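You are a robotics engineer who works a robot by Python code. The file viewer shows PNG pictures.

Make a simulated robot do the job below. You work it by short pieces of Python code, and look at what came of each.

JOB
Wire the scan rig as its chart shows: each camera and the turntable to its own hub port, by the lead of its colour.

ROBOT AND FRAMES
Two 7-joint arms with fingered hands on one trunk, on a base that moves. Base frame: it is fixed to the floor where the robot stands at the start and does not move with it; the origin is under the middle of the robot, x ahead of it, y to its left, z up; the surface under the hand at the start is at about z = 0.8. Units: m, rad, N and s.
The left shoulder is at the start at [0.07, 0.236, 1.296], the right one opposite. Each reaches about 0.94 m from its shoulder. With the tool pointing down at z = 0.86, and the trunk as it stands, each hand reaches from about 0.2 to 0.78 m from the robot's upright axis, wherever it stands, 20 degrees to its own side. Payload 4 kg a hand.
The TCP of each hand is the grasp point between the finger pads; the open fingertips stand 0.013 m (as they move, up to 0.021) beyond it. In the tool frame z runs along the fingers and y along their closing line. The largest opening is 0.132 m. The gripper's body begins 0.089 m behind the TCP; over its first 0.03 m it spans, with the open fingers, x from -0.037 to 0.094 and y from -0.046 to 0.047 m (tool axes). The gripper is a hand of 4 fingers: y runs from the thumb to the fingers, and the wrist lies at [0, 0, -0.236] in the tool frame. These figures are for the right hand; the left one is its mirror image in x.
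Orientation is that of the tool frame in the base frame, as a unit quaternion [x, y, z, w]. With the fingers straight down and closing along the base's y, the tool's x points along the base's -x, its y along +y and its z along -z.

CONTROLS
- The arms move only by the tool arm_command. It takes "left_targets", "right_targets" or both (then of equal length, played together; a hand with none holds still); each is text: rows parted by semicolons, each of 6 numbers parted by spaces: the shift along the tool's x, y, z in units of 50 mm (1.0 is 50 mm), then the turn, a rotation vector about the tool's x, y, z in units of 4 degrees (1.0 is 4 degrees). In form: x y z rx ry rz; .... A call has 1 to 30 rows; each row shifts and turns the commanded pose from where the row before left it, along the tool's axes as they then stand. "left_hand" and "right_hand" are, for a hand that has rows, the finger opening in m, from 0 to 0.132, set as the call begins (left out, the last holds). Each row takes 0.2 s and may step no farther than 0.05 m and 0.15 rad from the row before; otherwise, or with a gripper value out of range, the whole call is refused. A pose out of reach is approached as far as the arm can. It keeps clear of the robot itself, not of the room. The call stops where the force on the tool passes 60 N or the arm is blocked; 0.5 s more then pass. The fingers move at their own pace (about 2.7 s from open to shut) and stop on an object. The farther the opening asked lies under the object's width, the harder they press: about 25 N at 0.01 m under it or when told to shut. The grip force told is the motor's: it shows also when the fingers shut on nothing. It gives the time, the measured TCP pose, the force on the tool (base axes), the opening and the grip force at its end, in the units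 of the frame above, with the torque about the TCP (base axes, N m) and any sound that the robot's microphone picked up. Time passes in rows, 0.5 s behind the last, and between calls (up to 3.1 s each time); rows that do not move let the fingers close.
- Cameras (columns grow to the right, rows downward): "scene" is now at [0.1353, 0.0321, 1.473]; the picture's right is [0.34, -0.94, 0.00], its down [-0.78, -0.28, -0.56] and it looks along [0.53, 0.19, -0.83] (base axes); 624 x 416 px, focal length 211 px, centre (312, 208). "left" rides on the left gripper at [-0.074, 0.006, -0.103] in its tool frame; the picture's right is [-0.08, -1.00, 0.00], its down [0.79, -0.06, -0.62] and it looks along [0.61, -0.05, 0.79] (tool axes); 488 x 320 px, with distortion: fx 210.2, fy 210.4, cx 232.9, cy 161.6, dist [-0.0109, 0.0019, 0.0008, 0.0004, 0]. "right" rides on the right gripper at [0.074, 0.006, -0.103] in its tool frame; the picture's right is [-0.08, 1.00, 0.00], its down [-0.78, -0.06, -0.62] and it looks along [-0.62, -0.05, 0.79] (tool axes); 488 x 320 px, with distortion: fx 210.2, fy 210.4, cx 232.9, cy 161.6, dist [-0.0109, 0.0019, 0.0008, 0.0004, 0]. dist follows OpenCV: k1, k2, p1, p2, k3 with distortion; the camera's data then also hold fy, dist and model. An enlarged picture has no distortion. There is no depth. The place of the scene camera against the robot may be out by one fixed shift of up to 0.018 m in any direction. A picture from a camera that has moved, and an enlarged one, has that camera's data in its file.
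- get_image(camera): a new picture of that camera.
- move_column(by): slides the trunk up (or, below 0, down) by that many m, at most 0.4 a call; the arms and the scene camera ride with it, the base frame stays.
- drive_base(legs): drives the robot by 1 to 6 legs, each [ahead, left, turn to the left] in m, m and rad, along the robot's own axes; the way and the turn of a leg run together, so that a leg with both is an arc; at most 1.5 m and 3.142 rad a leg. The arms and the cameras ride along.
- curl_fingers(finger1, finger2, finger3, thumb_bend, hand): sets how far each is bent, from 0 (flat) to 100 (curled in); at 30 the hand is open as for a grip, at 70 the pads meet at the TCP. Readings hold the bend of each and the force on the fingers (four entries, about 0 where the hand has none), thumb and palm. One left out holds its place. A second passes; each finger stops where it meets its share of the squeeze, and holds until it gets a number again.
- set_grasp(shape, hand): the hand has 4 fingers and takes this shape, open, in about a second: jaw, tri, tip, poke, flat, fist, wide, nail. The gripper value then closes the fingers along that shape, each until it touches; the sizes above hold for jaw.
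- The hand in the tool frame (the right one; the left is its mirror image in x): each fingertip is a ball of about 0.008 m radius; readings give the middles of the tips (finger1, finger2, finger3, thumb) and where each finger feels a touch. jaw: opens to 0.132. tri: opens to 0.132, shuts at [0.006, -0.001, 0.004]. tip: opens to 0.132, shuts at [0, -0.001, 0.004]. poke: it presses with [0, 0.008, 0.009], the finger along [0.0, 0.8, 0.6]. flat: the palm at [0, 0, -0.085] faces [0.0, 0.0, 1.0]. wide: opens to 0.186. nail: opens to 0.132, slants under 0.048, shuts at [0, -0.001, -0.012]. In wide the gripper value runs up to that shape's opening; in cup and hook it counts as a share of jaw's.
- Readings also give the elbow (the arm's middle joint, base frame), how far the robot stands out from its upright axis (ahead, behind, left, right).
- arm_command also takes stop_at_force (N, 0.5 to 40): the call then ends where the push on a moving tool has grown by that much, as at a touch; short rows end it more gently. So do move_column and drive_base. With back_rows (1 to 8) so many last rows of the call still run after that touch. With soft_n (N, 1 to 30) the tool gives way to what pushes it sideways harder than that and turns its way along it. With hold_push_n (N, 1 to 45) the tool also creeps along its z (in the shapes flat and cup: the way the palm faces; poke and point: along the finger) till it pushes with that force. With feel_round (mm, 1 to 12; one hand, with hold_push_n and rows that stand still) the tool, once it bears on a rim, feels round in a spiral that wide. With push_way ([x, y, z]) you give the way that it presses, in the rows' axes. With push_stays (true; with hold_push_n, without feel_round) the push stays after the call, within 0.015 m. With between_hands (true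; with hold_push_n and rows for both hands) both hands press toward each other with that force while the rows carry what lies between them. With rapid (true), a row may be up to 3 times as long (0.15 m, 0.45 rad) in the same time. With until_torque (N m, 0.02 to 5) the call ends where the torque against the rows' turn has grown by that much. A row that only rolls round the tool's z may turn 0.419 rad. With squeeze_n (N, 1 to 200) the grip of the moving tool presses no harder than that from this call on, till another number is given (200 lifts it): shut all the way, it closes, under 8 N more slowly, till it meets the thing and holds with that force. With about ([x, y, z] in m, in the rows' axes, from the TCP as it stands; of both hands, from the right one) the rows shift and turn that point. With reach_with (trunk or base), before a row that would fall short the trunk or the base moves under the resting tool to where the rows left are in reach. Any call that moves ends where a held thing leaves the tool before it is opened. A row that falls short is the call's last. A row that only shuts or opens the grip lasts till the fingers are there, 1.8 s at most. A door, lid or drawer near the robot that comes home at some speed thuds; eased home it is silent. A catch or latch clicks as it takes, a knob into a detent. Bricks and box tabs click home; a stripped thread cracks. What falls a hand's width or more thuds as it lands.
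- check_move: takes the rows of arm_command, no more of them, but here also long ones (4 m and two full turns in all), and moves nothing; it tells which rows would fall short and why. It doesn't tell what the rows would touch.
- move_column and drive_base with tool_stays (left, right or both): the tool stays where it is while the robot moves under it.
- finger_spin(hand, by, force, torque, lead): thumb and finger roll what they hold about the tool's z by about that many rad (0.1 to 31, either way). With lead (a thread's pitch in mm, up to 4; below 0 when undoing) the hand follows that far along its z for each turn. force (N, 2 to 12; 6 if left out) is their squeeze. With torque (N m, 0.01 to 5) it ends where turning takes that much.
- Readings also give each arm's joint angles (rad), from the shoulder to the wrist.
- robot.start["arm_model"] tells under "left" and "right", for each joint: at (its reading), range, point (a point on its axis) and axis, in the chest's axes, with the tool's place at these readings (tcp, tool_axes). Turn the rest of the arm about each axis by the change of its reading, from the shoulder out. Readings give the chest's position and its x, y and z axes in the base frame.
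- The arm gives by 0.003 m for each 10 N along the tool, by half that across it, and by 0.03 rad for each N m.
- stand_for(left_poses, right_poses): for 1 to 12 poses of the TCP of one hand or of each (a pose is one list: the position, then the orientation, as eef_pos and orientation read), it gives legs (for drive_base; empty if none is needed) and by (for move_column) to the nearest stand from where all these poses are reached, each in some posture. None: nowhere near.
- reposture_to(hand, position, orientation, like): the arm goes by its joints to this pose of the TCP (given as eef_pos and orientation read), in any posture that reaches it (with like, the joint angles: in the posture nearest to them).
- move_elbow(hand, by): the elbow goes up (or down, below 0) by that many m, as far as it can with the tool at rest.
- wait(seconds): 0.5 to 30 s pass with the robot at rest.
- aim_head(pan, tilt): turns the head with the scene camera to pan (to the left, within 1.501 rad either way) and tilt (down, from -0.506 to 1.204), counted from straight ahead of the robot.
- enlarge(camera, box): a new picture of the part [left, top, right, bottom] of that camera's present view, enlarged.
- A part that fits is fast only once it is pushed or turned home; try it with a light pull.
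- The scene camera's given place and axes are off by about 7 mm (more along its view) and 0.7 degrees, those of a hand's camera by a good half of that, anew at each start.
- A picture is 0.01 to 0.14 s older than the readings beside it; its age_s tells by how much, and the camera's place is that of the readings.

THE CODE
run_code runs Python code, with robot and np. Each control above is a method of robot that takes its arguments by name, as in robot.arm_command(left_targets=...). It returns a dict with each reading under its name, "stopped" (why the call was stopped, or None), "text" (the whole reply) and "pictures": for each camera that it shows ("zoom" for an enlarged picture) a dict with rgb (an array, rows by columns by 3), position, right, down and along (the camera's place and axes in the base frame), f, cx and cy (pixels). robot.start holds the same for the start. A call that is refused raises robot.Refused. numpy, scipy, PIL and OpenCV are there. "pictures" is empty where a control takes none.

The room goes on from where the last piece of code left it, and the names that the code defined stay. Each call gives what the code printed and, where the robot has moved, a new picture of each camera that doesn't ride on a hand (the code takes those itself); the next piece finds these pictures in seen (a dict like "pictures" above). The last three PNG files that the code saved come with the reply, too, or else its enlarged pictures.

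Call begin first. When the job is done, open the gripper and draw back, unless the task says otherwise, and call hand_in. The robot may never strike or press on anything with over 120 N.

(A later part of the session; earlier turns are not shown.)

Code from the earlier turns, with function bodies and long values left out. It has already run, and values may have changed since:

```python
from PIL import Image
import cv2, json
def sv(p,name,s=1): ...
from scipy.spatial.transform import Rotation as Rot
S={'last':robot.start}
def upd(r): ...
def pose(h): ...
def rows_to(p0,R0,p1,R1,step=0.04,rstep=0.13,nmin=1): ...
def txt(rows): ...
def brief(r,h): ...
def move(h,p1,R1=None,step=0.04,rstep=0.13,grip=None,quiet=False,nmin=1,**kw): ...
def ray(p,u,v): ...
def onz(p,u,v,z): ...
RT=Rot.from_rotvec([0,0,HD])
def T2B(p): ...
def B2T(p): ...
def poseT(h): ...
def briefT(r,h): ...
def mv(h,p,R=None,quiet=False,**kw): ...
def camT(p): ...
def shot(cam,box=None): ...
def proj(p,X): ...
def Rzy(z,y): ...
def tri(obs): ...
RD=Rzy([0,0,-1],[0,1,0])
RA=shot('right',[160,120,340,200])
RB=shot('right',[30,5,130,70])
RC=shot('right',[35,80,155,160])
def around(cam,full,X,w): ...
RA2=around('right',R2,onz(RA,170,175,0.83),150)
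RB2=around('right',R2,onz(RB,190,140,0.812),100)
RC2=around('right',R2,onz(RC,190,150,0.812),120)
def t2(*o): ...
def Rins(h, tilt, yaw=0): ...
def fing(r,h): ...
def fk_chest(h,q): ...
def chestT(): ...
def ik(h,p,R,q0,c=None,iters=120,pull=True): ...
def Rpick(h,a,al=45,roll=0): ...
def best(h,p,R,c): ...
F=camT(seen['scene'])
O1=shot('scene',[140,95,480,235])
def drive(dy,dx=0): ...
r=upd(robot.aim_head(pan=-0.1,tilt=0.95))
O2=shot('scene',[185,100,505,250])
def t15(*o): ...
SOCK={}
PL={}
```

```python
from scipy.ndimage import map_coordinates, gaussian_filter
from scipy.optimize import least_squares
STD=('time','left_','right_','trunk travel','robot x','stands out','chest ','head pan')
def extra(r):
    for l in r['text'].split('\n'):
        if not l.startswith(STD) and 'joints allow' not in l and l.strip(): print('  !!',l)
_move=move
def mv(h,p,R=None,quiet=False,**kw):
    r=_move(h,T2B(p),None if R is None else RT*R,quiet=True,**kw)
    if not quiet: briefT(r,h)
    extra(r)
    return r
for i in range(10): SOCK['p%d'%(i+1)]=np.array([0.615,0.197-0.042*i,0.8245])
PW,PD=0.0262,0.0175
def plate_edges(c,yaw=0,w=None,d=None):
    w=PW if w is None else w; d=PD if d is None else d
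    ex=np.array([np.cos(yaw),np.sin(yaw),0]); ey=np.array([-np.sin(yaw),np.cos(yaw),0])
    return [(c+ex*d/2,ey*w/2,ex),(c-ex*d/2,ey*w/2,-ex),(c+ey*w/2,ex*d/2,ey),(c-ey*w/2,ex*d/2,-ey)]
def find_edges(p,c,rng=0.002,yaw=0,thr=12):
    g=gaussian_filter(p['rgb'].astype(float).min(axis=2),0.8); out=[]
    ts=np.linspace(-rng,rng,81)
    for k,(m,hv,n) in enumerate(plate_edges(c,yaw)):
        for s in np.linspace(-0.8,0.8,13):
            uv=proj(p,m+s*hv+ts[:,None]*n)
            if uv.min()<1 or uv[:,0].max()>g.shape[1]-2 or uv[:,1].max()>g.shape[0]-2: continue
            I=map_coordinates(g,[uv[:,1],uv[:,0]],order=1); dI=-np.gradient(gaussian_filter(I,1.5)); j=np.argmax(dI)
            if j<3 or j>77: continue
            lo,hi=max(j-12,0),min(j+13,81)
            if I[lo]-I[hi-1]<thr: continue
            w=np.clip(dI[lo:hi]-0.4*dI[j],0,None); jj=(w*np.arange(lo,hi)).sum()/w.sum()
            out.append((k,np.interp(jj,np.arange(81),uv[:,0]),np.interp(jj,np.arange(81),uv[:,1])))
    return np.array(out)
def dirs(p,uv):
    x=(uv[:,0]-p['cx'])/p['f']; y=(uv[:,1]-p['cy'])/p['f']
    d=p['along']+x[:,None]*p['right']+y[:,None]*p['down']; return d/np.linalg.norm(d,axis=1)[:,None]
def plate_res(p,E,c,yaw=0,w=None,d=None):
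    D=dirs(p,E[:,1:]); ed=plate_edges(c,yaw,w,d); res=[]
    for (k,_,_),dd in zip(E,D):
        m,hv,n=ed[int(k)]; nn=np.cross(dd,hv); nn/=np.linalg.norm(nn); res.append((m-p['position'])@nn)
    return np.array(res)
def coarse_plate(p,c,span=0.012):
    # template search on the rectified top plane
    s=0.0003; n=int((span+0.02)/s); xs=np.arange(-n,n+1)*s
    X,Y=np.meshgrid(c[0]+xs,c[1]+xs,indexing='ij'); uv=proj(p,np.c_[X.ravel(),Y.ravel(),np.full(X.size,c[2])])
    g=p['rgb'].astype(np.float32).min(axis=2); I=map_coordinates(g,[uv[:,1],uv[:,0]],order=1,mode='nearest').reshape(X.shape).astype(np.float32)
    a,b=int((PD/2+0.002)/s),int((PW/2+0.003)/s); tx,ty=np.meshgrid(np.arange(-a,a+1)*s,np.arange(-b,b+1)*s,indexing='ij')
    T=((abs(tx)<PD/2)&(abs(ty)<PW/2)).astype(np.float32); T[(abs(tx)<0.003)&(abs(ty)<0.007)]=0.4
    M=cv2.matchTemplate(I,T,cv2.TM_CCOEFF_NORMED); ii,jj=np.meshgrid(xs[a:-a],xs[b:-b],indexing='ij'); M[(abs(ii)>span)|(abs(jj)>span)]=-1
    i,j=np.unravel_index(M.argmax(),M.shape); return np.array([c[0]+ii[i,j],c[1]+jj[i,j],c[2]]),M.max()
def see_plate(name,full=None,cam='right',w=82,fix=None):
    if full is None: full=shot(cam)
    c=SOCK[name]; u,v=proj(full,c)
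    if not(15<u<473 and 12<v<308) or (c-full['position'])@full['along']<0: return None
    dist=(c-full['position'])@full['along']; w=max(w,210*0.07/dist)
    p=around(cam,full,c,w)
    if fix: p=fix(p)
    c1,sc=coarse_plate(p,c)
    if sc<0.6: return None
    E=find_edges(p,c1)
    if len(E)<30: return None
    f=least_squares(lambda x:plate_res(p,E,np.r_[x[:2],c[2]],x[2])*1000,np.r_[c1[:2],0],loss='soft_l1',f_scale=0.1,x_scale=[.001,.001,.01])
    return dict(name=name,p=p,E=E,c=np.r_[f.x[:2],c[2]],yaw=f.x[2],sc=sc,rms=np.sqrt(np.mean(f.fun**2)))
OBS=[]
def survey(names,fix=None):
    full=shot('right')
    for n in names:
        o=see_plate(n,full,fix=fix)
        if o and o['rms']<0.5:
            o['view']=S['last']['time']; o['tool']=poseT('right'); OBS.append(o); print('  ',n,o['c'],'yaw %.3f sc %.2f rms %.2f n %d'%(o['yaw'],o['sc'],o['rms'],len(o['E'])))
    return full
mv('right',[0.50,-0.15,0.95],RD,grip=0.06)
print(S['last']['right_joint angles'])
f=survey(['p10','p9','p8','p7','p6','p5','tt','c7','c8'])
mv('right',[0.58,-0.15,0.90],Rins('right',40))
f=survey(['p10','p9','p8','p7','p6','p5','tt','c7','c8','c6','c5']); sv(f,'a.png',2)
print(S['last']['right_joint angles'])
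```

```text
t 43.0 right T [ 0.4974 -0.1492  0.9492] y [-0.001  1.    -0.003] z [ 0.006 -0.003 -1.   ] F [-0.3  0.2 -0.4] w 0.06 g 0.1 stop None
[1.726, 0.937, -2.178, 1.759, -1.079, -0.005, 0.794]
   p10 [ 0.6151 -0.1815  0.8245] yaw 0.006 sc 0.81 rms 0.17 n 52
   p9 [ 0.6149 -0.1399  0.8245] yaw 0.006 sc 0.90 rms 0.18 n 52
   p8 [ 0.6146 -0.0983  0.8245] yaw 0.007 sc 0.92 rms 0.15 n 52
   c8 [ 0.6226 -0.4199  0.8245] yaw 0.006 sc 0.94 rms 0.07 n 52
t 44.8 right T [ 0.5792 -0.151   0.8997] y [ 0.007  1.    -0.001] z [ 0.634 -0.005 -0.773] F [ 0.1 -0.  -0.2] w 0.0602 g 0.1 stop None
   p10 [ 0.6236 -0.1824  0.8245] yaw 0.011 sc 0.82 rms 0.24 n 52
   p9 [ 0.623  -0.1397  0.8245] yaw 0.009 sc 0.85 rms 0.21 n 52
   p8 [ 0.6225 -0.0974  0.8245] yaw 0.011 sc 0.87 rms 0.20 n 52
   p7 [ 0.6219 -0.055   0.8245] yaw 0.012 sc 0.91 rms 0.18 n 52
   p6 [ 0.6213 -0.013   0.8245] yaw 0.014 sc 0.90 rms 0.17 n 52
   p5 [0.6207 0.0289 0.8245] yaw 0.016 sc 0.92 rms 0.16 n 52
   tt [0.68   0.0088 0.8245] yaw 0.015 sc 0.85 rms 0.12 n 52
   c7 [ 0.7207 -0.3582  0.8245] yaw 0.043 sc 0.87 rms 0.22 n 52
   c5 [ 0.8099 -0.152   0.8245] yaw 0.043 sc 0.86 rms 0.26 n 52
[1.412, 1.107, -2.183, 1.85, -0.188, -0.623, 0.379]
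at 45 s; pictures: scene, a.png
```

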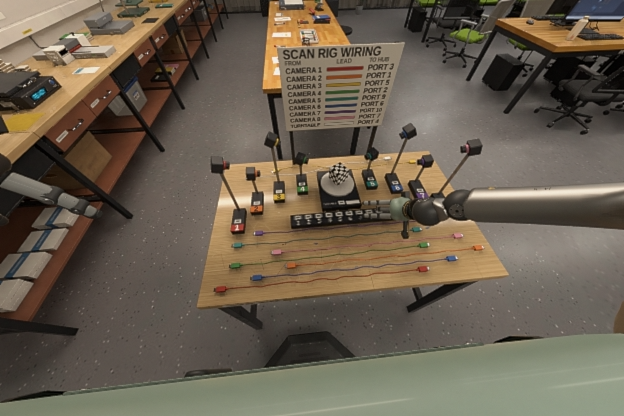

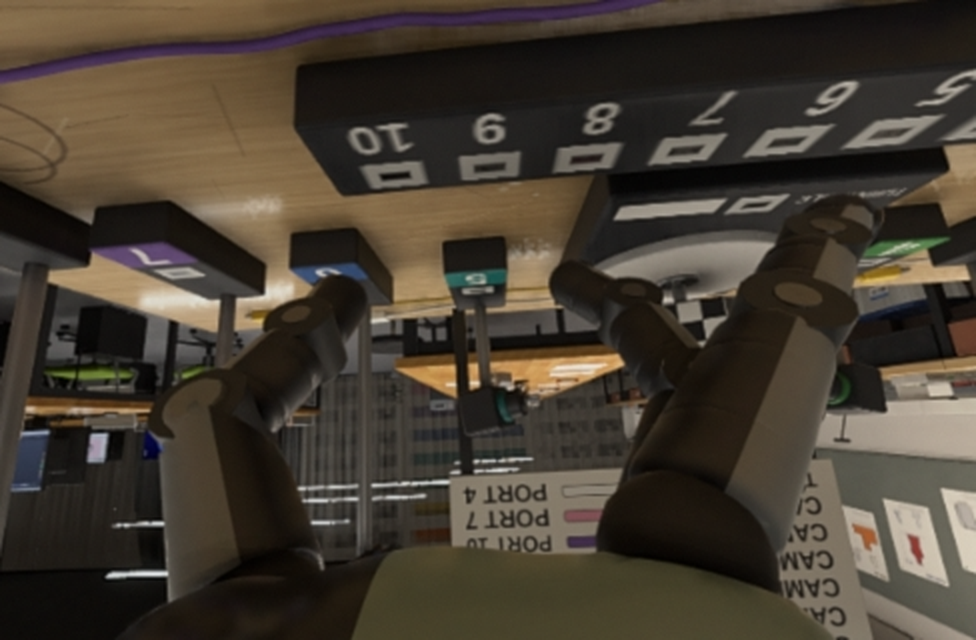

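```python
ALL=['p%d'%i for i in range(1,11)]+['tt']+['c%d'%i for i in range(1,9)]
def view(p,R):
    r=mv('right',p,R); print('   q',r['right_joint angles']); r=upd(robot.wait(seconds=0.5)); return survey(ALL)
f=view([0.55,-0.05,0.91],Rins('right',20,-30))
f=view([0.55,0.0,0.92],Rins('right',15,35))
f=view([0.60,0.05,0.93],Rins('right',25,0))
f=view([0.56,0.10,0.93],Rpick('right',[0.5,1],40))
sv(f,'a.png',2)
```

```text
t 46.5 right T [ 0.5505 -0.0497  0.911 ] y [0.496 0.868 0.008] z [ 0.303 -0.164 -0.939] F [ 0.3 -0.2 -0.4] w 0.0602 g 0.0 stop None
   q [1.391, 0.707, -1.855, 1.761, -1.185, -0.564, 1.552]
   p3 [0.6145 0.11   0.8245] yaw 0.004 sc 0.74 rms 0.14 n 35
   p4 [0.6149 0.0681 0.8245] yaw 0.010 sc 0.87 rms 0.15 n 52
   p5 [0.6153 0.0265 0.8245] yaw 0.009 sc 0.92 rms 0.15 n 52
   p6 [ 0.6158 -0.0154  0.8245] yaw 0.009 sc 0.92 rms 0.15 n 52
   p7 [ 0.6163 -0.0571  0.8245] yaw 0.008 sc 0.91 rms 0.15 n 52
   p8 [ 0.6168 -0.099   0.8245] yaw 0.007 sc 0.89 rms 0.15 n 52
   p9 [ 0.6173 -0.1408  0.8245] yaw 0.007 sc 0.90 rms 0.16 n 52
   tt [0.6736 0.0061 0.8245] yaw 0.010 sc 0.91 rms 0.13 n 52
   c5 [ 0.7989 -0.1527  0.8245] yaw 0.011 sc 0.90 rms 0.08 n 52
   c6 [ 0.7653 -0.2583  0.8245] yaw 0.010 sc 0.89 rms 0.08 n 52
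t 49.2 right T [ 0.5492 -0.0009  0.9198] y [-0.57   0.821 -0.001] z [ 0.214  0.148 -0.966] F [-0.   0.2  0.3] w 0.0602 g 0.0 stop None
   q [1.501, 0.78, -1.963, 1.772, -0.892, -0.225, 0.318]
   p5 [0.6197 0.0323 0.8245] yaw 0.010 sc 0.69 rms 0.16 n 52
   p6 [ 0.62   -0.0098  0.8245] yaw 0.009 sc 0.87 rms 0.17 n 52
   p7 [ 0.6204 -0.0515  0.8245] yaw 0.009 sc 0.89 rms 0.17 n 52
   p8 [ 0.6206 -0.0935  0.8245] yaw 0.008 sc 0.93 rms 0.16 n 52
   p9 [ 0.6209 -0.1352  0.8245] yaw 0.006 sc 0.91 rms 0.17 n 52
   tt [0.678  0.0118 0.8245] yaw -0.002 sc 0.68 rms 0.43 n 40
   c3 [0.7651 0.2787 0.8245] yaw 0.012 sc 0.93 rms 0.09 n 52
   c4 [0.8011 0.1737 0.8245] yaw 0.011 sc 0.83 rms 0.09 n 52
   c5 [ 0.803  -0.1471  0.8245] yaw 0.006 sc 0.88 rms 0.08 n 52
t 51.7 right T [0.6021 0.0496 0.9306] y [-0.002  1.     0.002] z [ 0.424  0.003 -0.906] F [ 0.4  0.5 -0.4] w 0.0602 g 0.1 stop None
   q [1.431, 0.583, -1.869, 1.709, -0.988, -0.553, 1.031]
   p1 [0.6193 0.1955 0.8245] yaw 0.013 sc 0.95 rms 0.17 n 52
   p2 [0.6198 0.1534 0.8245] yaw 0.011 sc 0.95 rms 0.17 n 52
   p3 [0.6202 0.1115 0.8245] yaw 0.011 sc 0.87 rms 0.17 n 52
   p4 [0.6207 0.0693 0.8245] yaw 0.010 sc 0.89 rms 0.18 n 52
   p5 [0.6211 0.0274 0.8245] yaw 0.010 sc 0.88 rms 0.18 n 52
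   p6 [ 0.6215 -0.0147  0.8245] yaw 0.009 sc 0.89 rms 0.19 n 52
   p7 [ 0.622  -0.0567  0.8245] yaw 0.008 sc 0.88 rms 0.20 n 52
   p8 [ 0.6225 -0.099   0.8245] yaw 0.006 sc 0.92 rms 0.20 n 52
   p9 [ 0.6229 -0.1411  0.8245] yaw 0.005 sc 0.94 rms 0.20 n 52
   tt [0.6797 0.0068 0.8245] yaw 0.009 sc 0.90 rms 0.12 n 52
   c5 [ 0.8059 -0.1536  0.8245] yaw -0.001 sc 0.77 rms 0.34 n 51
   c6 [ 0.7718 -0.2594  0.8245] yaw 0.008 sc 0.66 rms 0.11 n 52
t 56.9 right T [0.5594 0.0995 0.9277] y [ 0.893 -0.451 -0.001] z [ 0.289  0.573 -0.767] F [-0.6  0.3  0.5] w 0.0602 g 0.0 stop None
   q [0.901, 0.852, -1.295, 1.731, -0.719, -0.154, 2.604]
   p1 [0.611  0.201  0.8245] yaw 0.008 sc 0.88 rms 0.18 n 52
   p2 [0.6114 0.1594 0.8245] yaw 0.008 sc 0.88 rms 0.19 n 52
   p3 [0.6117 0.1179 0.8245] yaw 0.008 sc 0.88 rms 0.17 n 52
   p5 [0.6122 0.0345 0.8245] yaw 0.009 sc 0.67 rms 0.22 n 36
at 57 s; pictures: scene, a.png
```

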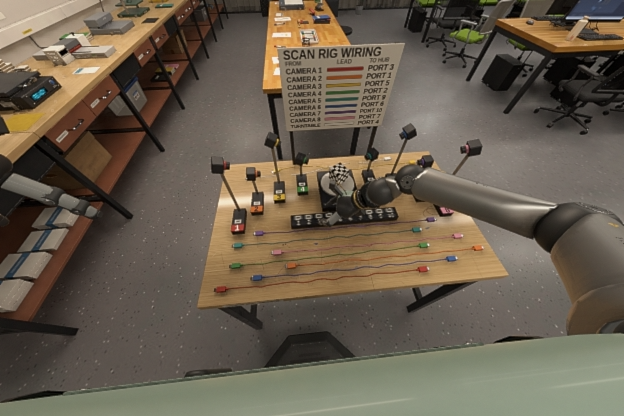

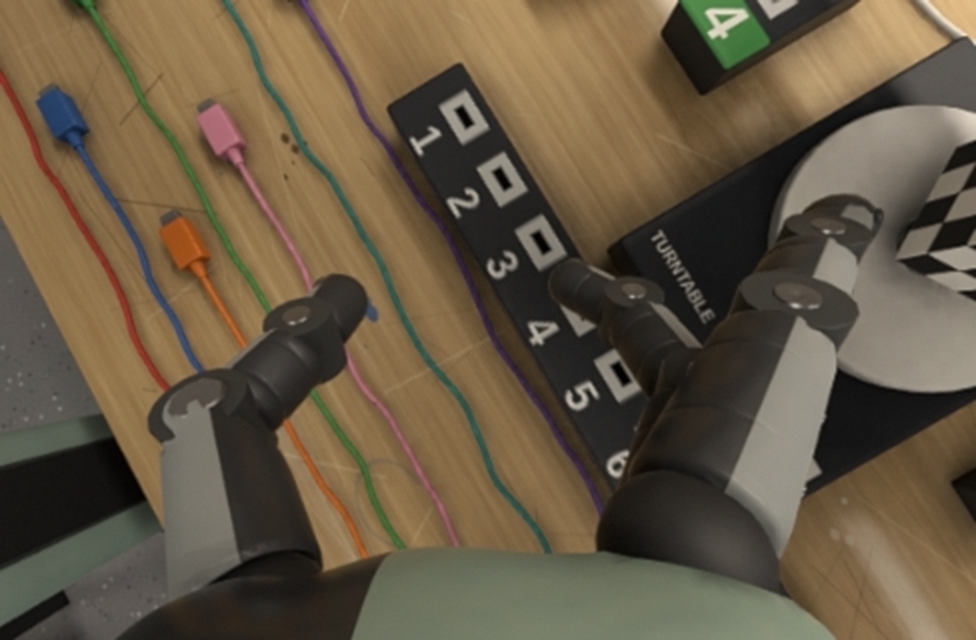

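```python
mv('right',[0.54,-0.05,0.95],Rins('right',35))
mv('right',[0.54,-0.15,0.95],Rins('right',40,-45)); print(S['last']['right_joint angles'])
f=view([0.56,-0.20,0.93],Rpick('right',[0.3,-1],45))
f=view([0.565,-0.33,0.90],Rpick('right',[0,-1],45,5))
sv(f,'a.png',2)
```

```text
t 61.6 right T [ 0.54   -0.0498  0.9503] y [-0.002  1.     0.002] z [ 0.572  0.003 -0.82 ] F [-0.3  0.2 -0.6] w 0.0602 g 0.1 stop None
t 63.4 right T [ 0.5407 -0.1484  0.9514] y [ 0.708  0.706 -0.003] z [ 0.456 -0.46  -0.762] F [ 0.3  1.  -0.1] w 0.0602 g 0.0 stop None
[1.407, 0.756, -1.934, 1.878, -1.471, -0.909, 2.065]
t 68.2 right T [ 0.56   -0.2001  0.9296] y [-0.957 -0.292 -0.002] z [ 0.207 -0.675 -0.708] F [ 0.   0.  -0.3] w 0.0602 g 0.1 stop None
   q [1.627, 0.37, -2.461, 1.517, -1.328, -0.398, -0.597]
   p8 [ 0.6152 -0.0986  0.8245] yaw 0.004 sc 0.89 rms 0.14 n 52
   p9 [ 0.6153 -0.14    0.8245] yaw 0.004 sc 0.89 rms 0.16 n 52
   p10 [ 0.6154 -0.1816  0.8245] yaw -0.005 sc 0.88 rms 0.23 n 52
   c5 [ 0.7934 -0.1521  0.8245] yaw 0.002 sc 0.90 rms 0.13 n 52
   c6 [ 0.7594 -0.2556  0.8245] yaw 0.003 sc 0.95 rms 0.15 n 52
   c7 [ 0.7058 -0.3494  0.8245] yaw 0.003 sc 0.92 rms 0.15 n 52
t 70.1 right T [ 0.5628 -0.3324  0.8994] y [-0.996  0.002  0.087] z [-0.063 -0.707 -0.705] F [-0.1  0.8 -0.1] w 0.0602 g 0.0 stop None
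   q [1.426, 0.475, -2.342, 0.967, -1.307, -0.265, -0.937]
   c7 [ 0.7052 -0.3517  0.8245] yaw 0.003 sc 0.91 rms 0.14 n 52
   c8 [ 0.6219 -0.4213  0.8245] yaw 0.005 sc 0.90 rms 0.15 n 52
at 71 s; pictures: scene, a.png
```

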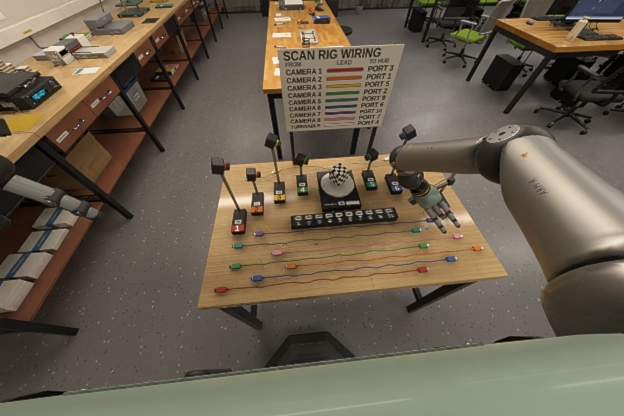

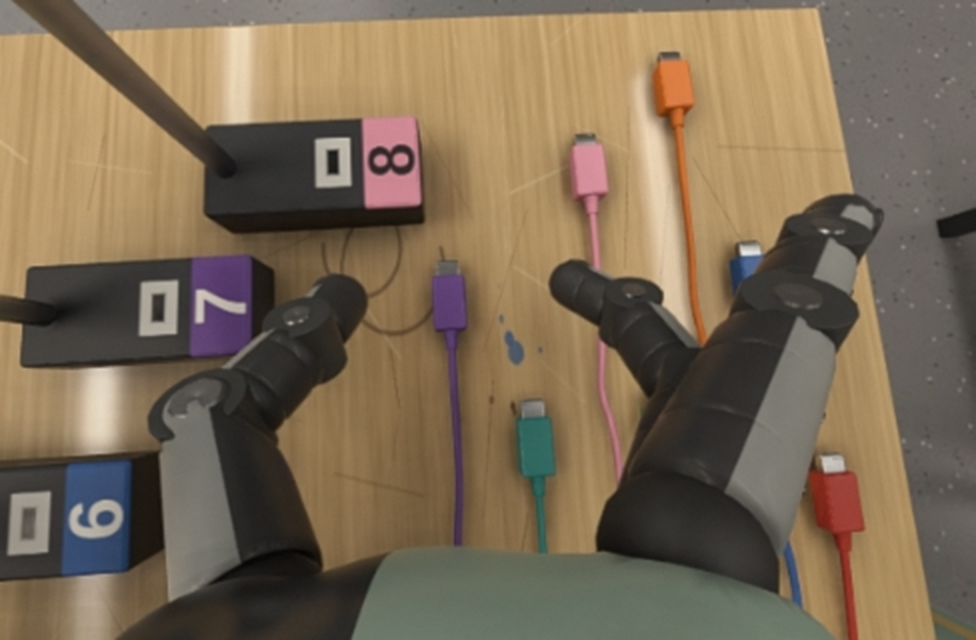

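```python
def camR(p): return np.c_[p['right'],p['down'],p['along']]
def apply_off(p,off,dv=None):
    q=dict(p); C=camR(p); U,_,V=np.linalg.svd(C); C=U@V
    q['position']=p['position']+C@off[:3]; C=C@Rot.from_rotvec(off[3:6]).as_matrix()
    if dv is not None:
        q['position']=q['position']+dv[:3]; C=Rot.from_rotvec(dv[3:]).as_matrix()@C
    q['right'],q['down'],q['along']=C.T; return q
def plate_res(p,E,c,yaw=0,w=None,d=None):
    D=dirs(p,E[:,1:]); ed=plate_edges(c,yaw,w,d); k=E[:,0].astype(int)
    M=np.array([e[0] for e in ed])[k]; H=np.array([e[1] for e in ed])[k]
    nn=np.cross(D,H); nn/=np.linalg.norm(nn,axis=1)[:,None]
    return ((M-p['position'])*nn).sum(1)
good=[o for o in OBS if o['rms']<0.3]
names=sorted({o['name'] for o in good if o['name'][0]!='p'}); views=sorted({o['view'] for o in good})
def unpack(x):
    off=x[:6]; hub=x[6:11]; sz=x[11:15]; rest=x[15:15+2*len(names)].reshape(-1,2); dv=x[15+2*len(names):].reshape(-1,6)
    P={n:np.r_[rest[i],hub[2]] for i,n in enumerate(names)}
    for i in range(10): P['p%d'%(i+1)]=hub[:3]+(4.5-i)*hub[4]*np.array([-np.sin(hub[3]),np.cos(hub[3]),0])
    return off,hub,sz,P,dv
def BA(x):
    off,hub,sz,P,dv=unpack(x); res=[]
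    for o in good:
        p=apply_off(o['p'],off,dv[views.index(o['view'])]); s=sz[:2] if o['name'][0]=='p' else sz[2:]
        res.append(plate_res(p,o['E'],P[o['name']],hub[3],*s)/0.0003)
    res.append((dv/np.array([.0004]*3+[.002]*3)).ravel()); res.append(off/np.array([.005]*3+[.008]*3))
    return np.concatenate(res)
x0=np.r_[np.zeros(6),0.615,0.008,0.8245,0.005,0.042,PW,PD,PW,PD,np.concatenate([SOCK[n][:2] for n in names]),np.zeros(6*len(views))]
f=least_squares(BA,x0,loss='soft_l1',x_scale=0.001)
off,hub,sz,P,dv=unpack(f.x); print('off',off,'hub',hub,'sz',sz,'rms',np.sqrt(np.mean(f.fun**2))*0.3); print(dv*1000)
for n in P: print(n,P[n])
cov=np.linalg.inv(f.jac.T@f.jac); print(np.sqrt(np.diag(cov))[:11]*1000)
```

```text
off [ 0.0031  0.0029 -0.0081  0.0039 -0.0047  0.0048] hub [0.6134 0.0097 0.8302 0.0015 0.042 ] sz [0.0262 0.0181 0.0262 0.0177] rms 0.06228875914582198
[[ 0.1228  0.4064  0.1486 -0.3358 -1.1377  1.9213]
 [ 0.2786 -0.666   0.3876  1.5781  1.2358  1.3849]
 [ 0.2612 -0.3289  0.1621 -1.3827  0.1236 -1.5427]
 [-0.8659 -0.3289 -0.2122 -0.7006  1.0249 -0.5965]
 [-0.9687  0.8683 -0.4127 -1.2012 -0.0625 -1.8721]
 [ 0.0324  0.0095 -0.4157 -0.2568  0.1779 -1.0378]
 [ 0.4504  0.3017  0.4241 -0.0764  0.7687  0.7438]
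 [-0.1788 -0.0481 -0.0988 -0.0691  0.9155 -0.8497]]
c3 [0.7587 0.2744 0.8302]
c4 [0.7938 0.1697 0.8302]
c5 [ 0.7946 -0.15    0.8302]
c6 [ 0.7598 -0.255   0.8302]
c7 [ 0.705  -0.3499  0.8302]
c8 [ 0.6202 -0.42    0.8302]
tt [0.6714 0.0098 0.8302]
p1 [0.6131 0.1986 0.8302]
p2 [0.6131 0.1566 0.8302]
p3 [0.6132 0.1147 0.8302]
p4 [0.6133 0.0727 0.8302]
p5 [0.6133 0.0307 0.8302]
p6 [ 0.6134 -0.0113  0.8302]
p7 [ 0.6135 -0.0533  0.8302]
p8 [ 0.6135 -0.0953  0.8302]
p9 [ 0.6136 -0.1372  0.8302]
p10 [ 0.6137 -0.1792  0.8302]
[0.4117 0.5827 0.524  0.9366 1.2263 1.3865 0.5285 0.3582 1.0413 1.557  0.1345]
at 71 s; pictures: none, as the robot has not moved
```

```python
OFF={'right':off.copy()}
SOCK.update(P); SOCK['c2']=np.array([0.7040,0.3695,0.8302]); SOCK['c1']=np.array([0.619,0.4395,0.8302])
PW,PD=0.0262,0.018; ZT=0.800
def shot(cam,box=None):
    if box is None: p=camT(robot.get_image(camera=cam)['pictures'][cam])
    else: p=camT(robot.enlarge(camera=cam,box=[int(round(b)) for b in box])['pictures']['zoom'])
    return apply_off(p,OFF[cam]) if cam in OFF else p
DIM=dict(L=0.030,W=0.018,H=0.012,r=0.0012)
SG=np.array([[i,j,k] for i in(-1,1) for j in(-1,1) for k in(-1,1)],float)
def plugR(a,n=(0,0,1)):
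    a=np.asarray(a,float);a=a/np.linalg.norm(a); n=np.asarray(n,float); n=n-a*(n@a); n/=np.linalg.norm(n)
    return Rot.from_matrix(np.c_[a,np.cross(n,a),n])   # x along the tongue, z the top face
def plug_contour(p,c,R,tol=0.07,lo=0.25,ref=None):
    im=cv2.GaussianBlur(p['rgb'].astype(np.float32),(0,0),1.0); s=im.sum(2)+1e-3; ch=im/s[...,None]
    g=np.array([[x,y,DIM['H']/2] for x in np.linspace(-.007,.007,7) for y in np.linspace(-.003,.003,5)])
    uv=proj(p,c+R.apply(g)).round().astype(int); uv[:,0]=uv[:,0].clip(0,im.shape[1]-1); uv[:,1]=uv[:,1].clip(0,im.shape[0]-1)
    col=np.median(im[uv[:,1],uv[:,0]],0) if ref is None else np.array(ref,float); c0=col/col.sum()
    m=((np.linalg.norm(ch-c0,axis=2)<tol)&(s>lo*col.sum())).astype(np.uint8)
    m=cv2.morphologyEx(m,cv2.MORPH_OPEN,np.ones((3,3),np.uint8))
    n,lab=cv2.connectedComponents(m); ids=lab[uv[:,1],uv[:,0]]; ids=ids[ids>0]
    if len(ids)==0: return None,col
    m=(lab==np.bincount(ids).argmax()).astype(np.uint8)
    cs,_=cv2.findContours(m,cv2.RETR_EXTERNAL,cv2.CHAIN_APPROX_NONE); C=max(cs,key=len)[:,0,:].astype(float)
    C=C[(C[:,0]>1)&(C[:,1]>1)&(C[:,0]<im.shape[1]-2)&(C[:,1]<im.shape[0]-2)]
    return C[::3],col
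EDG=[(i,j) for i in range(8) for j in range(i+1,8) if np.abs(SG[i]-SG[j]).sum()==2]
def sil_res(p,C,c,R,dim=None):
    dim=dim or DIM; hs=np.array([dim['L'],dim['W'],dim['H']])/2-dim['r']
    o=R.inv().apply(p['position']-c); D=R.inv().apply(dirs(p,C))
    V=SG*hs; A=V[[e[0] for e in EDG]]; B=V[[e[1] for e in EDG]]
    a=A[None]-o; b=B[None]-o; Dn=D[:,None,:]
    a=a-(a*Dn).sum(2,keepdims=True)*Dn; b=b-(b*Dn).sum(2,keepdims=True)*Dn
    e=b-a; t=np.clip(-(a*e).sum(2)/((e*e).sum(2)+1e-15),0,1); dist=np.linalg.norm(a+t[...,None]*e,axis=2).min(1)
    with np.errstate(divide='ignore',invalid='ignore'):
        t1=(-hs-o)/D; t2_=(hs-o)/D
    inside=np.minimum(t1,t2_).max(1)<np.maximum(t1,t2_).min(1)
    return np.where(inside,-dist,dist)-dim['r']
def keep_pts(p,C,c,R,gate):
    o=R.inv().apply(p['position']-c); D=R.inv().apply(dirs(p,C)); q=o+D*(-o[2]/D[:,2])[:,None]
    relief=(q[:,0]<-0.009)&(np.abs(q[:,1])<0.0048)
    return C[(np.abs(sil_res(p,C,c,R))<gate)&~relief]
def overlay(p,c,R,C=None,s=2,tongue=True):
    im=cv2.resize(p['rgb'],None,fx=s,fy=s,interpolation=cv2.INTER_CUBIC)
    def box(ctr,hs,col):
        uv=(proj(p,c+R.apply(ctr+SG*hs))+0.5)*s-0.5
        for i,j in EDG: cv2.line(im,tuple(np.round(uv[i]*16).astype(int)),tuple(np.round(uv[j]*16).astype(int)),col,1,cv2.LINE_AA,4)
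    box(np.zeros(3),np.array([DIM['L'],DIM['W'],DIM['H']])/2,(0,255,255))
    if tongue: box(np.array([DIM['L']/2+TL/2,0,0]),np.array([TL,0.012,0.0045])/2,(255,255,0))
    if C is not None:
        for u,v in C: cv2.circle(im,(int((u+.5)*s),int((v+.5)*s)),1,(255,0,0),-1)
    return im
TL=0.010
def fit_table(p,c,yaw,**kw):
    C,col=plug_contour(p,c,plugR([np.cos(yaw),np.sin(yaw),0]),**kw); x=np.r_[c[:2],yaw]
    mk=lambda x:(np.r_[x[:2],c[2]],plugR([np.cos(x[2]),np.sin(x[2]),0]))
    for gate,fs in ((0.008,2),(0.003,0.5),(0.0012,0.2)):
        K=keep_pts(p,C,*mk(x),gate)
        f=least_squares(lambda x:sil_res(p,K,*mk(x))*1000,x,loss='cauchy',f_scale=fs,x_scale=[.001,.001,.05]); x=f.x
    return (*mk(x),K,np.sqrt(np.mean(f.fun**2)))
full=shot('right'); c0=onz(full,449/2,298/2,0.81); c0[2]=0.806; print(c0)
V1=around('right',full,c0,82); c1,Rp,K1,rms=fit_table(V1,c0,-np.pi/2); print(c1,Rp.apply([1,0,0]),rms,len(K1))
Image.fromarray(overlay(V1,c1,Rp,K1)).save('a.png')
mv('right',[c1[0]-0.0,c1[1]+0.0,0.835],Rpick('right',[0,-1],45,5),grip=0.04)
full=shot('right'); V2=around('right',full,c1+[0,-0.002,0],110); c2,Rp2,K2,rms=fit_table(V2,c1,-np.pi/2); print(c2,Rp2.apply([1,0,0]),rms,len(K2))
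Image.fromarray(overlay(V2,c2,Rp2,K2)).save('b.png'); sv(full,'c.png',2)
print(S['last']['right_joint angles'],S['last']['right_fingertips'])
```

```text
[ 0.5657 -0.3504  0.806 ]
[ 0.5656 -0.35    0.806 ] [-0.0109 -0.9999  0.    ] 0.3725123745564509 104
t 71.4 right T [ 0.5676 -0.3507  0.8346] y [-0.996  0.001  0.088] z [-0.063 -0.705 -0.706] F [ 0.2 -0.6  0.5] w 0.0438 g 0.0 stop None
[ 0.5648 -0.3494  0.806 ] [ 0. -1.  0.] 0.37796039317536306 155
[1.215, 0.393, -2.26, 0.62, -1.197, -0.272, -1.112] [[0.0227, 0.1002, -0.0094], [0.0006, 0.0305, 0.0048], [-0.0225, 0.0987, -0.0089], [-0.0001, -0.0319, 0.0038]]
at 71 s; pictures: scene, a.png, b.png, c.png
```

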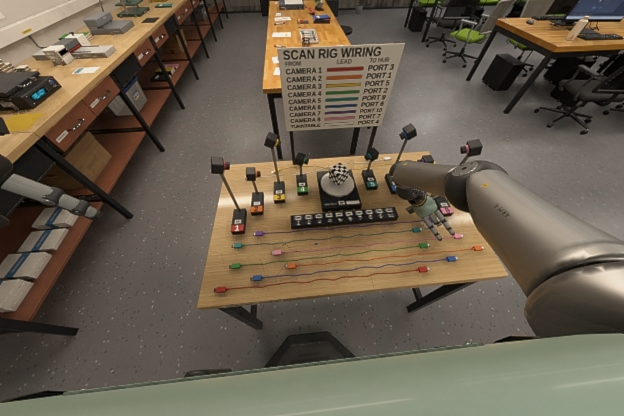

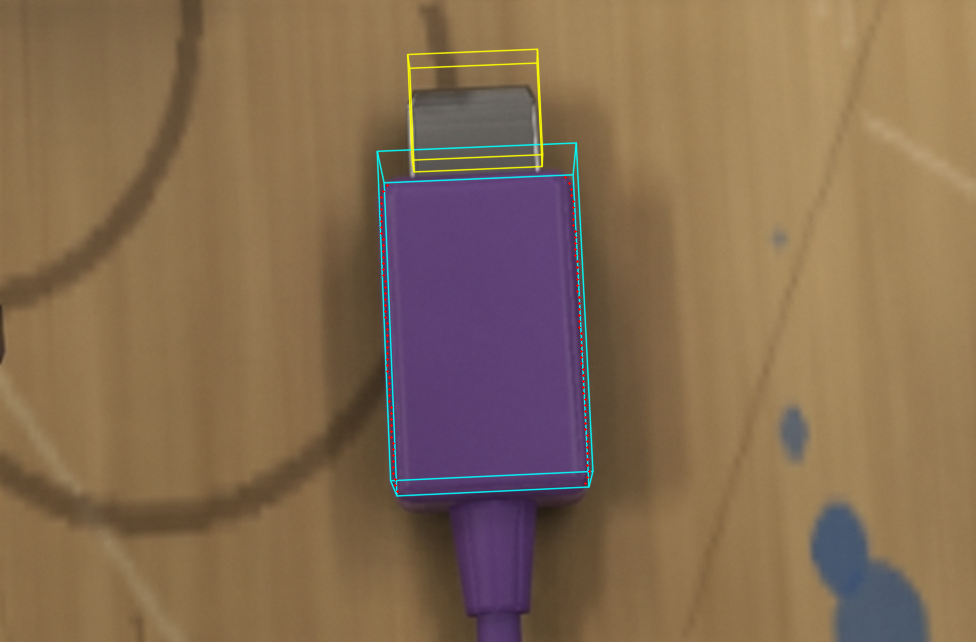

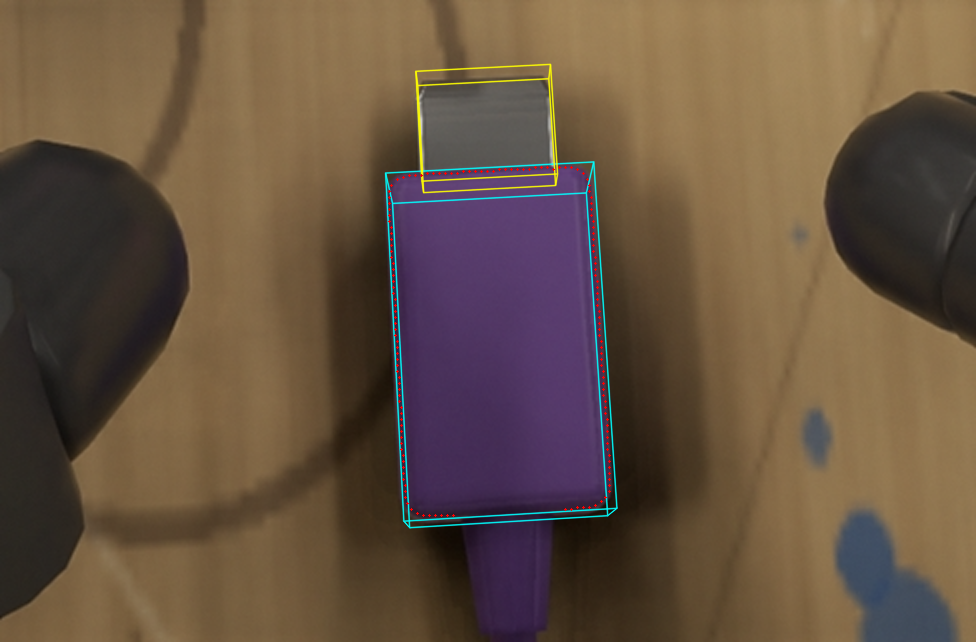

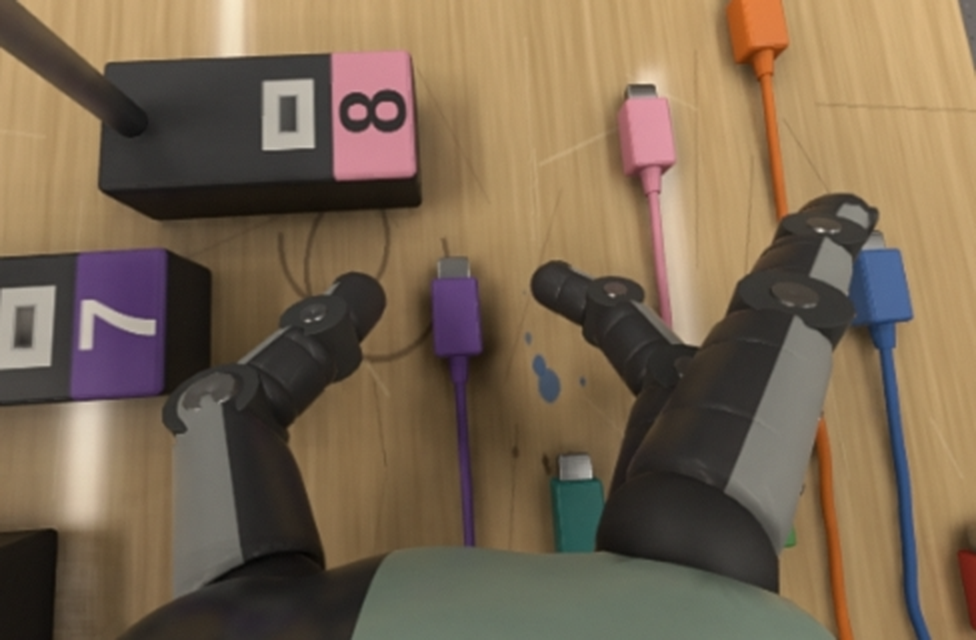

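```python
A=lambda p:apply_off(p,OFF['right'])
print('table',t2((A(RC),222,127),(A(RC2),319,150))[0],t2((A(RC),484,293),(A(RC2),538,329))[0],t2((A(RA),477,488),(A(RA2),499,504))[0])
print('port',t2((A(RA),110,336),(A(RA2),198,312))[0])
full=shot('right')
cp=onz(full,647/2,135/2,0.81);cp[2]=0.806; V3=around('right',full,cp,90)
sets=[(V1,c2),(V2,c2),(V3,cp)]
for p,uv in [(A(RB),(360,280)),(A(RB2),(420,190)),(A(RC),(530,175)),(A(RC2),(675,205)),(A(RC),(190,465)),(A(RC2),(210,510))]:
    c=onz(p,uv[0]/2,uv[1]/2,0.811); c[2]=0.806; sets.append((p,c))
fits=[]
for p,c in sets:
    cc,RR,K,rms=fit_table(p,c,-np.pi/2); C,_=plug_contour(p,cc,RR); K=keep_pts(p,C,cc,RR,0.002); fits.append((p,cc,RR,K)); print(cc,rms,len(K))
def fd(x):
    dim=dict(L=x[0],W=x[1],H=x[2],r=x[3]); res=[]
    for i,(p,cc,RR,K) in enumerate(fits):
        y=x[4+4*i:8+4*i]; res.append(sil_res(p,K,np.r_[cc[:2]+y[:2],0.800+x[2]/2+y[3]],Rot.from_rotvec([0,0,y[2]])*RR,dim)*1000); res.append([y[3]/0.0005*0.3])
    return np.concatenate(res)
f=least_squares(fd,np.r_[0.03,0.018,0.012,0.0012,np.zeros(4*len(fits))],loss='cauchy',f_scale=0.15,x_scale=0.001)
print(f.x[:4],np.median(np.abs(f.fun))); print(f.x[4:].reshape(-1,4)*1000)
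DIM.update(L=f.x[0],W=f.x[1],H=f.x[2],r=f.x[3])
ims=[]
for i in (0,1,2,3):
    p,cc,RR,K=fits[i]; y=f.x[4+4*i:8+4*i]; ims.append(overlay(p,np.r_[cc[:2]+y[:2],0.8+DIM['H']/2+y[3]],Rot.from_rotvec([0,0,y[2]])*RR,K,s=1.5)[:480,:730])
Image.fromarray(np.vstack([np.hstack(ims[:2]),np.hstack(ims[2:])])).save('a.png')
```

```text
table [ 0.5152 -0.3188  0.8024] [ 0.5438 -0.2934  0.8024] [ 0.6917 -0.1074  0.8018]
port [ 0.6027 -0.1921  0.8321]
[ 0.5656 -0.3477  0.806 ] 0.36072301921585204 146
[ 0.5648 -0.3494  0.806 ] 0.36483610690193874 154
[ 0.4802 -0.4219  0.806 ] 0.2641698256044423 200
[ 0.4547 -0.2708  0.806 ] 0.45026231916633935 145
[ 0.4563 -0.27    0.806 ] 0.5168917904290532 148
[ 0.5232 -0.2693  0.806 ] 0.5481663832672529 96
[ 0.5257 -0.2688  0.806 ] 0.19677205151961746 100
[ 0.5648 -0.3477  0.806 ] 0.6993050653919463 84
[ 0.5666 -0.3467  0.806 ] 0.4464735167530457 89
[ 0.0281  0.0167  0.0094 -0.0001] 0.05347646534851523
[[  0.1818   1.1866   0.8524  10.2623]
 [  0.2387   0.8712   1.1934   8.9577]
 [  5.4013   5.9384  -2.3073  11.4391]
 [ -0.6534   4.9858  -6.5478   9.6187]
 [ -0.8397   0.7115  -2.9689  10.1997]
 [  0.5605  -2.2488 -64.8295  -0.0122]
 [ -0.3554  -1.1807  -1.6793  -0.0719]
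 [ -1.2108  -0.1522   9.3144   2.4733]
 [ -0.2044  -1.5863   5.2486   0.115 ]]
at 71 s; pictures: a.png
```

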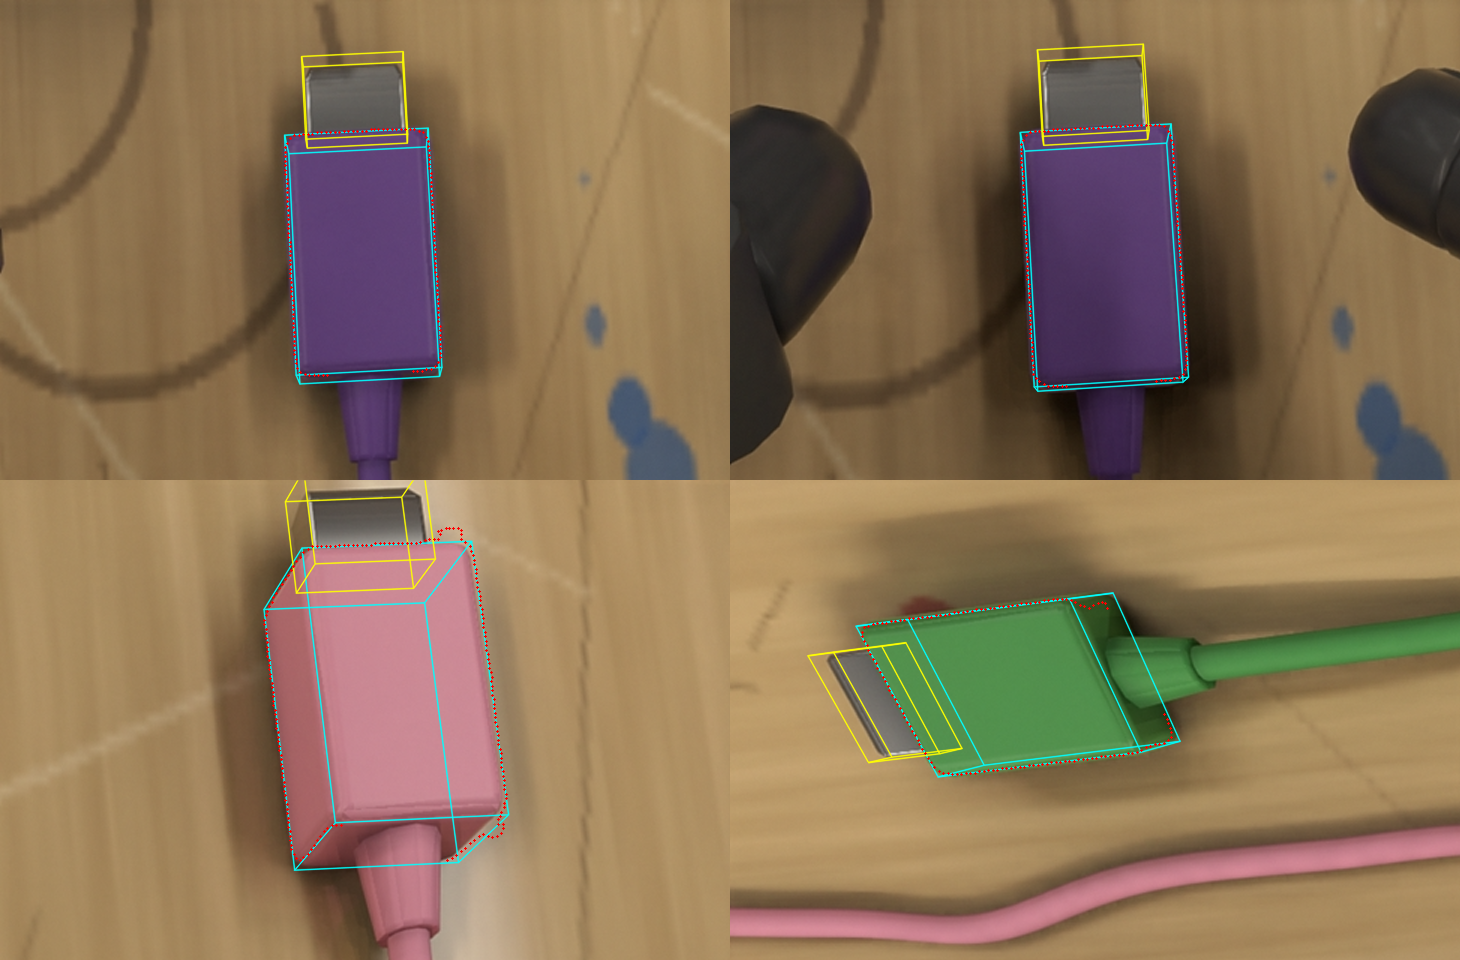

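```python
use=[0,1,2,3,4,6]
def fd(x):
    dim=dict(L=x[0],W=x[1],H=x[2],r=x[3]); res=[]
    for j,i in enumerate(use):
        p,cc,RR,K=fits[i]; y=x[4+3*j:7+3*j]; res.append(sil_res(p,K,np.r_[cc[:2]+y[:2],0.800+x[2]/2],Rot.from_rotvec([0,0,y[2]])*RR,dim)*1000)
    return np.concatenate(res)
f=least_squares(fd,np.r_[0.03,0.018,0.012,0.0012,np.zeros(3*len(use))],loss='cauchy',f_scale=0.2,x_scale=0.001)
print(f.x[:4],np.median(np.abs(f.fun)))
DIM.update(L=f.x[0],W=f.x[1],H=f.x[2],r=f.x[3])
ims=[]
for j in (1,2,3,5):
    p,cc,RR,K=fits[use[j]]; y=f.x[4+3*j:7+3*j]; ims.append(overlay(p,np.r_[cc[:2]+y[:2],0.8+DIM['H']/2],Rot.from_rotvec([0,0,y[2]])*RR,K,s=1.5)[:480,:730])
Image.fromarray(np.vstack([np.hstack(ims[:2]),np.hstack(ims[2:])])).save('a.png')
```

```text
[ 0.0293  0.0174  0.011  -0.0001] 0.054259203654515614
at 71 s; pictures: a.png
```

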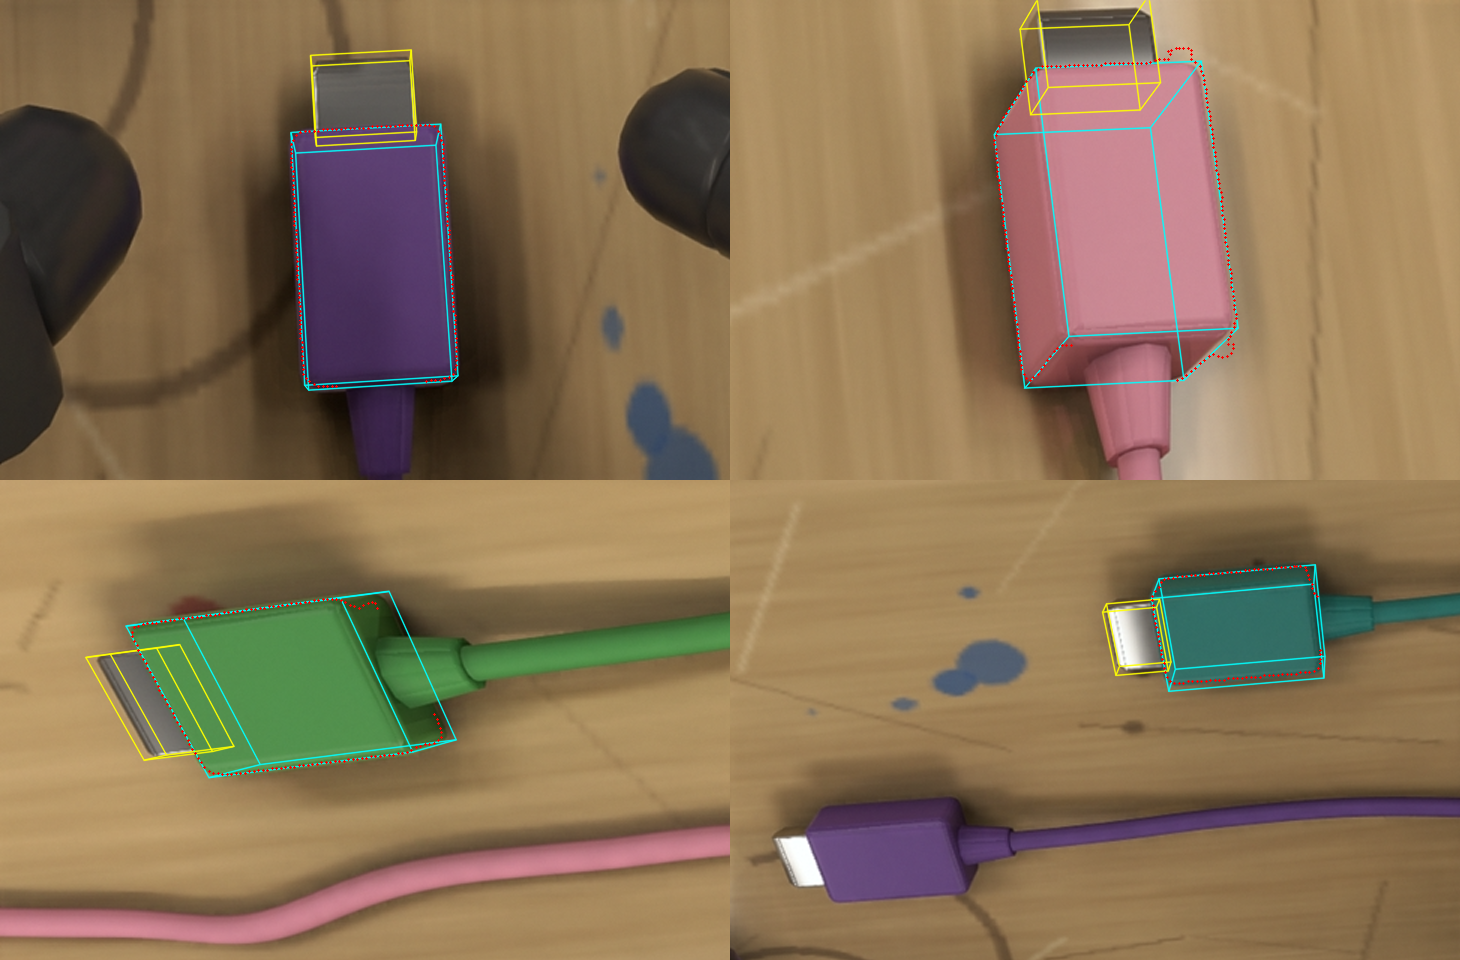

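```python
def sil_res(p,C,c,R,dim=None):
    dim=dim or DIM; hs=np.array([dim['L'],dim['W'],dim['H']])/2-dim['r']
    o=R.inv().apply(p['position']-c); D=R.inv().apply(dirs(p,C))
    E=[]
    for i,j in EDG:
        ax=[k for k in range(3) if SG[i,k]==SG[j,k]]
        vis=[SG[i,k]*o[k]>hs[k] for k in ax]
        if vis[0]!=vis[1]: E.append((i,j))
    V=SG*hs; A_=V[[e[0] for e in E]]; B_=V[[e[1] for e in E]]
    a=A_[None]-o; b=B_[None]-o; Dn=D[:,None,:]
    a=a-(a*Dn).sum(2,keepdims=True)*Dn; b=b-(b*Dn).sum(2,keepdims=True)*Dn
    e=b-a; t=np.clip(-(a*e).sum(2)/((e*e).sum(2)+1e-15),0,1); dist=np.linalg.norm(a+t[...,None]*e,axis=2).min(1)
    with np.errstate(divide='ignore',invalid='ignore'):
        t1=(-hs-o)/D; t2_=(hs-o)/D
    inside=np.minimum(t1,t2_).max(1)<np.maximum(t1,t2_).min(1)
    return np.where(inside,-dist,dist)-dim['r']
for r0 in (0.001,0.002):
    f=least_squares(fd,np.r_[0.03,0.018,0.012,r0,np.zeros(3*len(use))],loss='cauchy',f_scale=0.2,x_scale=0.001)
    print(f.x[:4],np.median(np.abs(f.fun)))
DIM.update(L=f.x[0],W=f.x[1],H=f.x[2],r=f.x[3])
def fit_free(p,c,R,prior=(0.003,0.003,0.003,0.15,0.3,0.15),gates=((0.005,1.5),(0.002,0.4),(0.0008,0.12)),**kw):
    C,col=plug_contour(p,c,R,**kw); x=np.zeros(6)
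    mk=lambda x:(c+R.apply(x[:3]),R*Rot.from_rotvec(x[3:]))
    for gate,fs in gates:
        K=keep_pts(p,C,*mk(x),gate)
        def fun(x):
            r=sil_res(p,K,*mk(x))*1000/fs; return np.r_[np.sign(r)*np.sqrt(np.log1p(r*r)),x/np.array(prior)]
        f=least_squares(fun,x,x_scale=[.001]*3+[.05]*3); x=f.x
    return (*mk(x),K,np.median(np.abs(sil_res(p,K,*mk(x))))*1000)
for i in use:
    p,cc,RR,K=fits[i]; c,R,K,m=fit_free(p,cc,RR); print(c,R.as_euler('ZYX',degrees=True),m,len(K))
```

```text
[0.0285 0.0173 0.0114 0.0001] 0.07046831028486586
[0.0285 0.0173 0.0114 0.0001] 0.07047206754312248
[ 0.5659 -0.3484  0.8061] [-90.2161  -3.2034   1.3171] 0.05447395093684213 147
[ 0.565  -0.3497  0.807 ] [-89.939    1.7267   0.4092] 0.04833839022477973 154
[ 0.4809 -0.4211  0.8073] [-88.3292  -2.989   -2.9641] 0.05724250889615039 184
[ 0.4545 -0.2729  0.8052] [-88.6513   8.885   -0.3675] 0.05324387006079452 142
[ 0.456  -0.2707  0.8058] [-88.8019   0.7242   0.7312] 0.04975914031454399 148
[ 0.5263 -0.2701  0.8017] [-88.685    3.2357   8.636 ] 0.08553677199641797 97
at 71 s; pictures: none, as the robot has not moved
```

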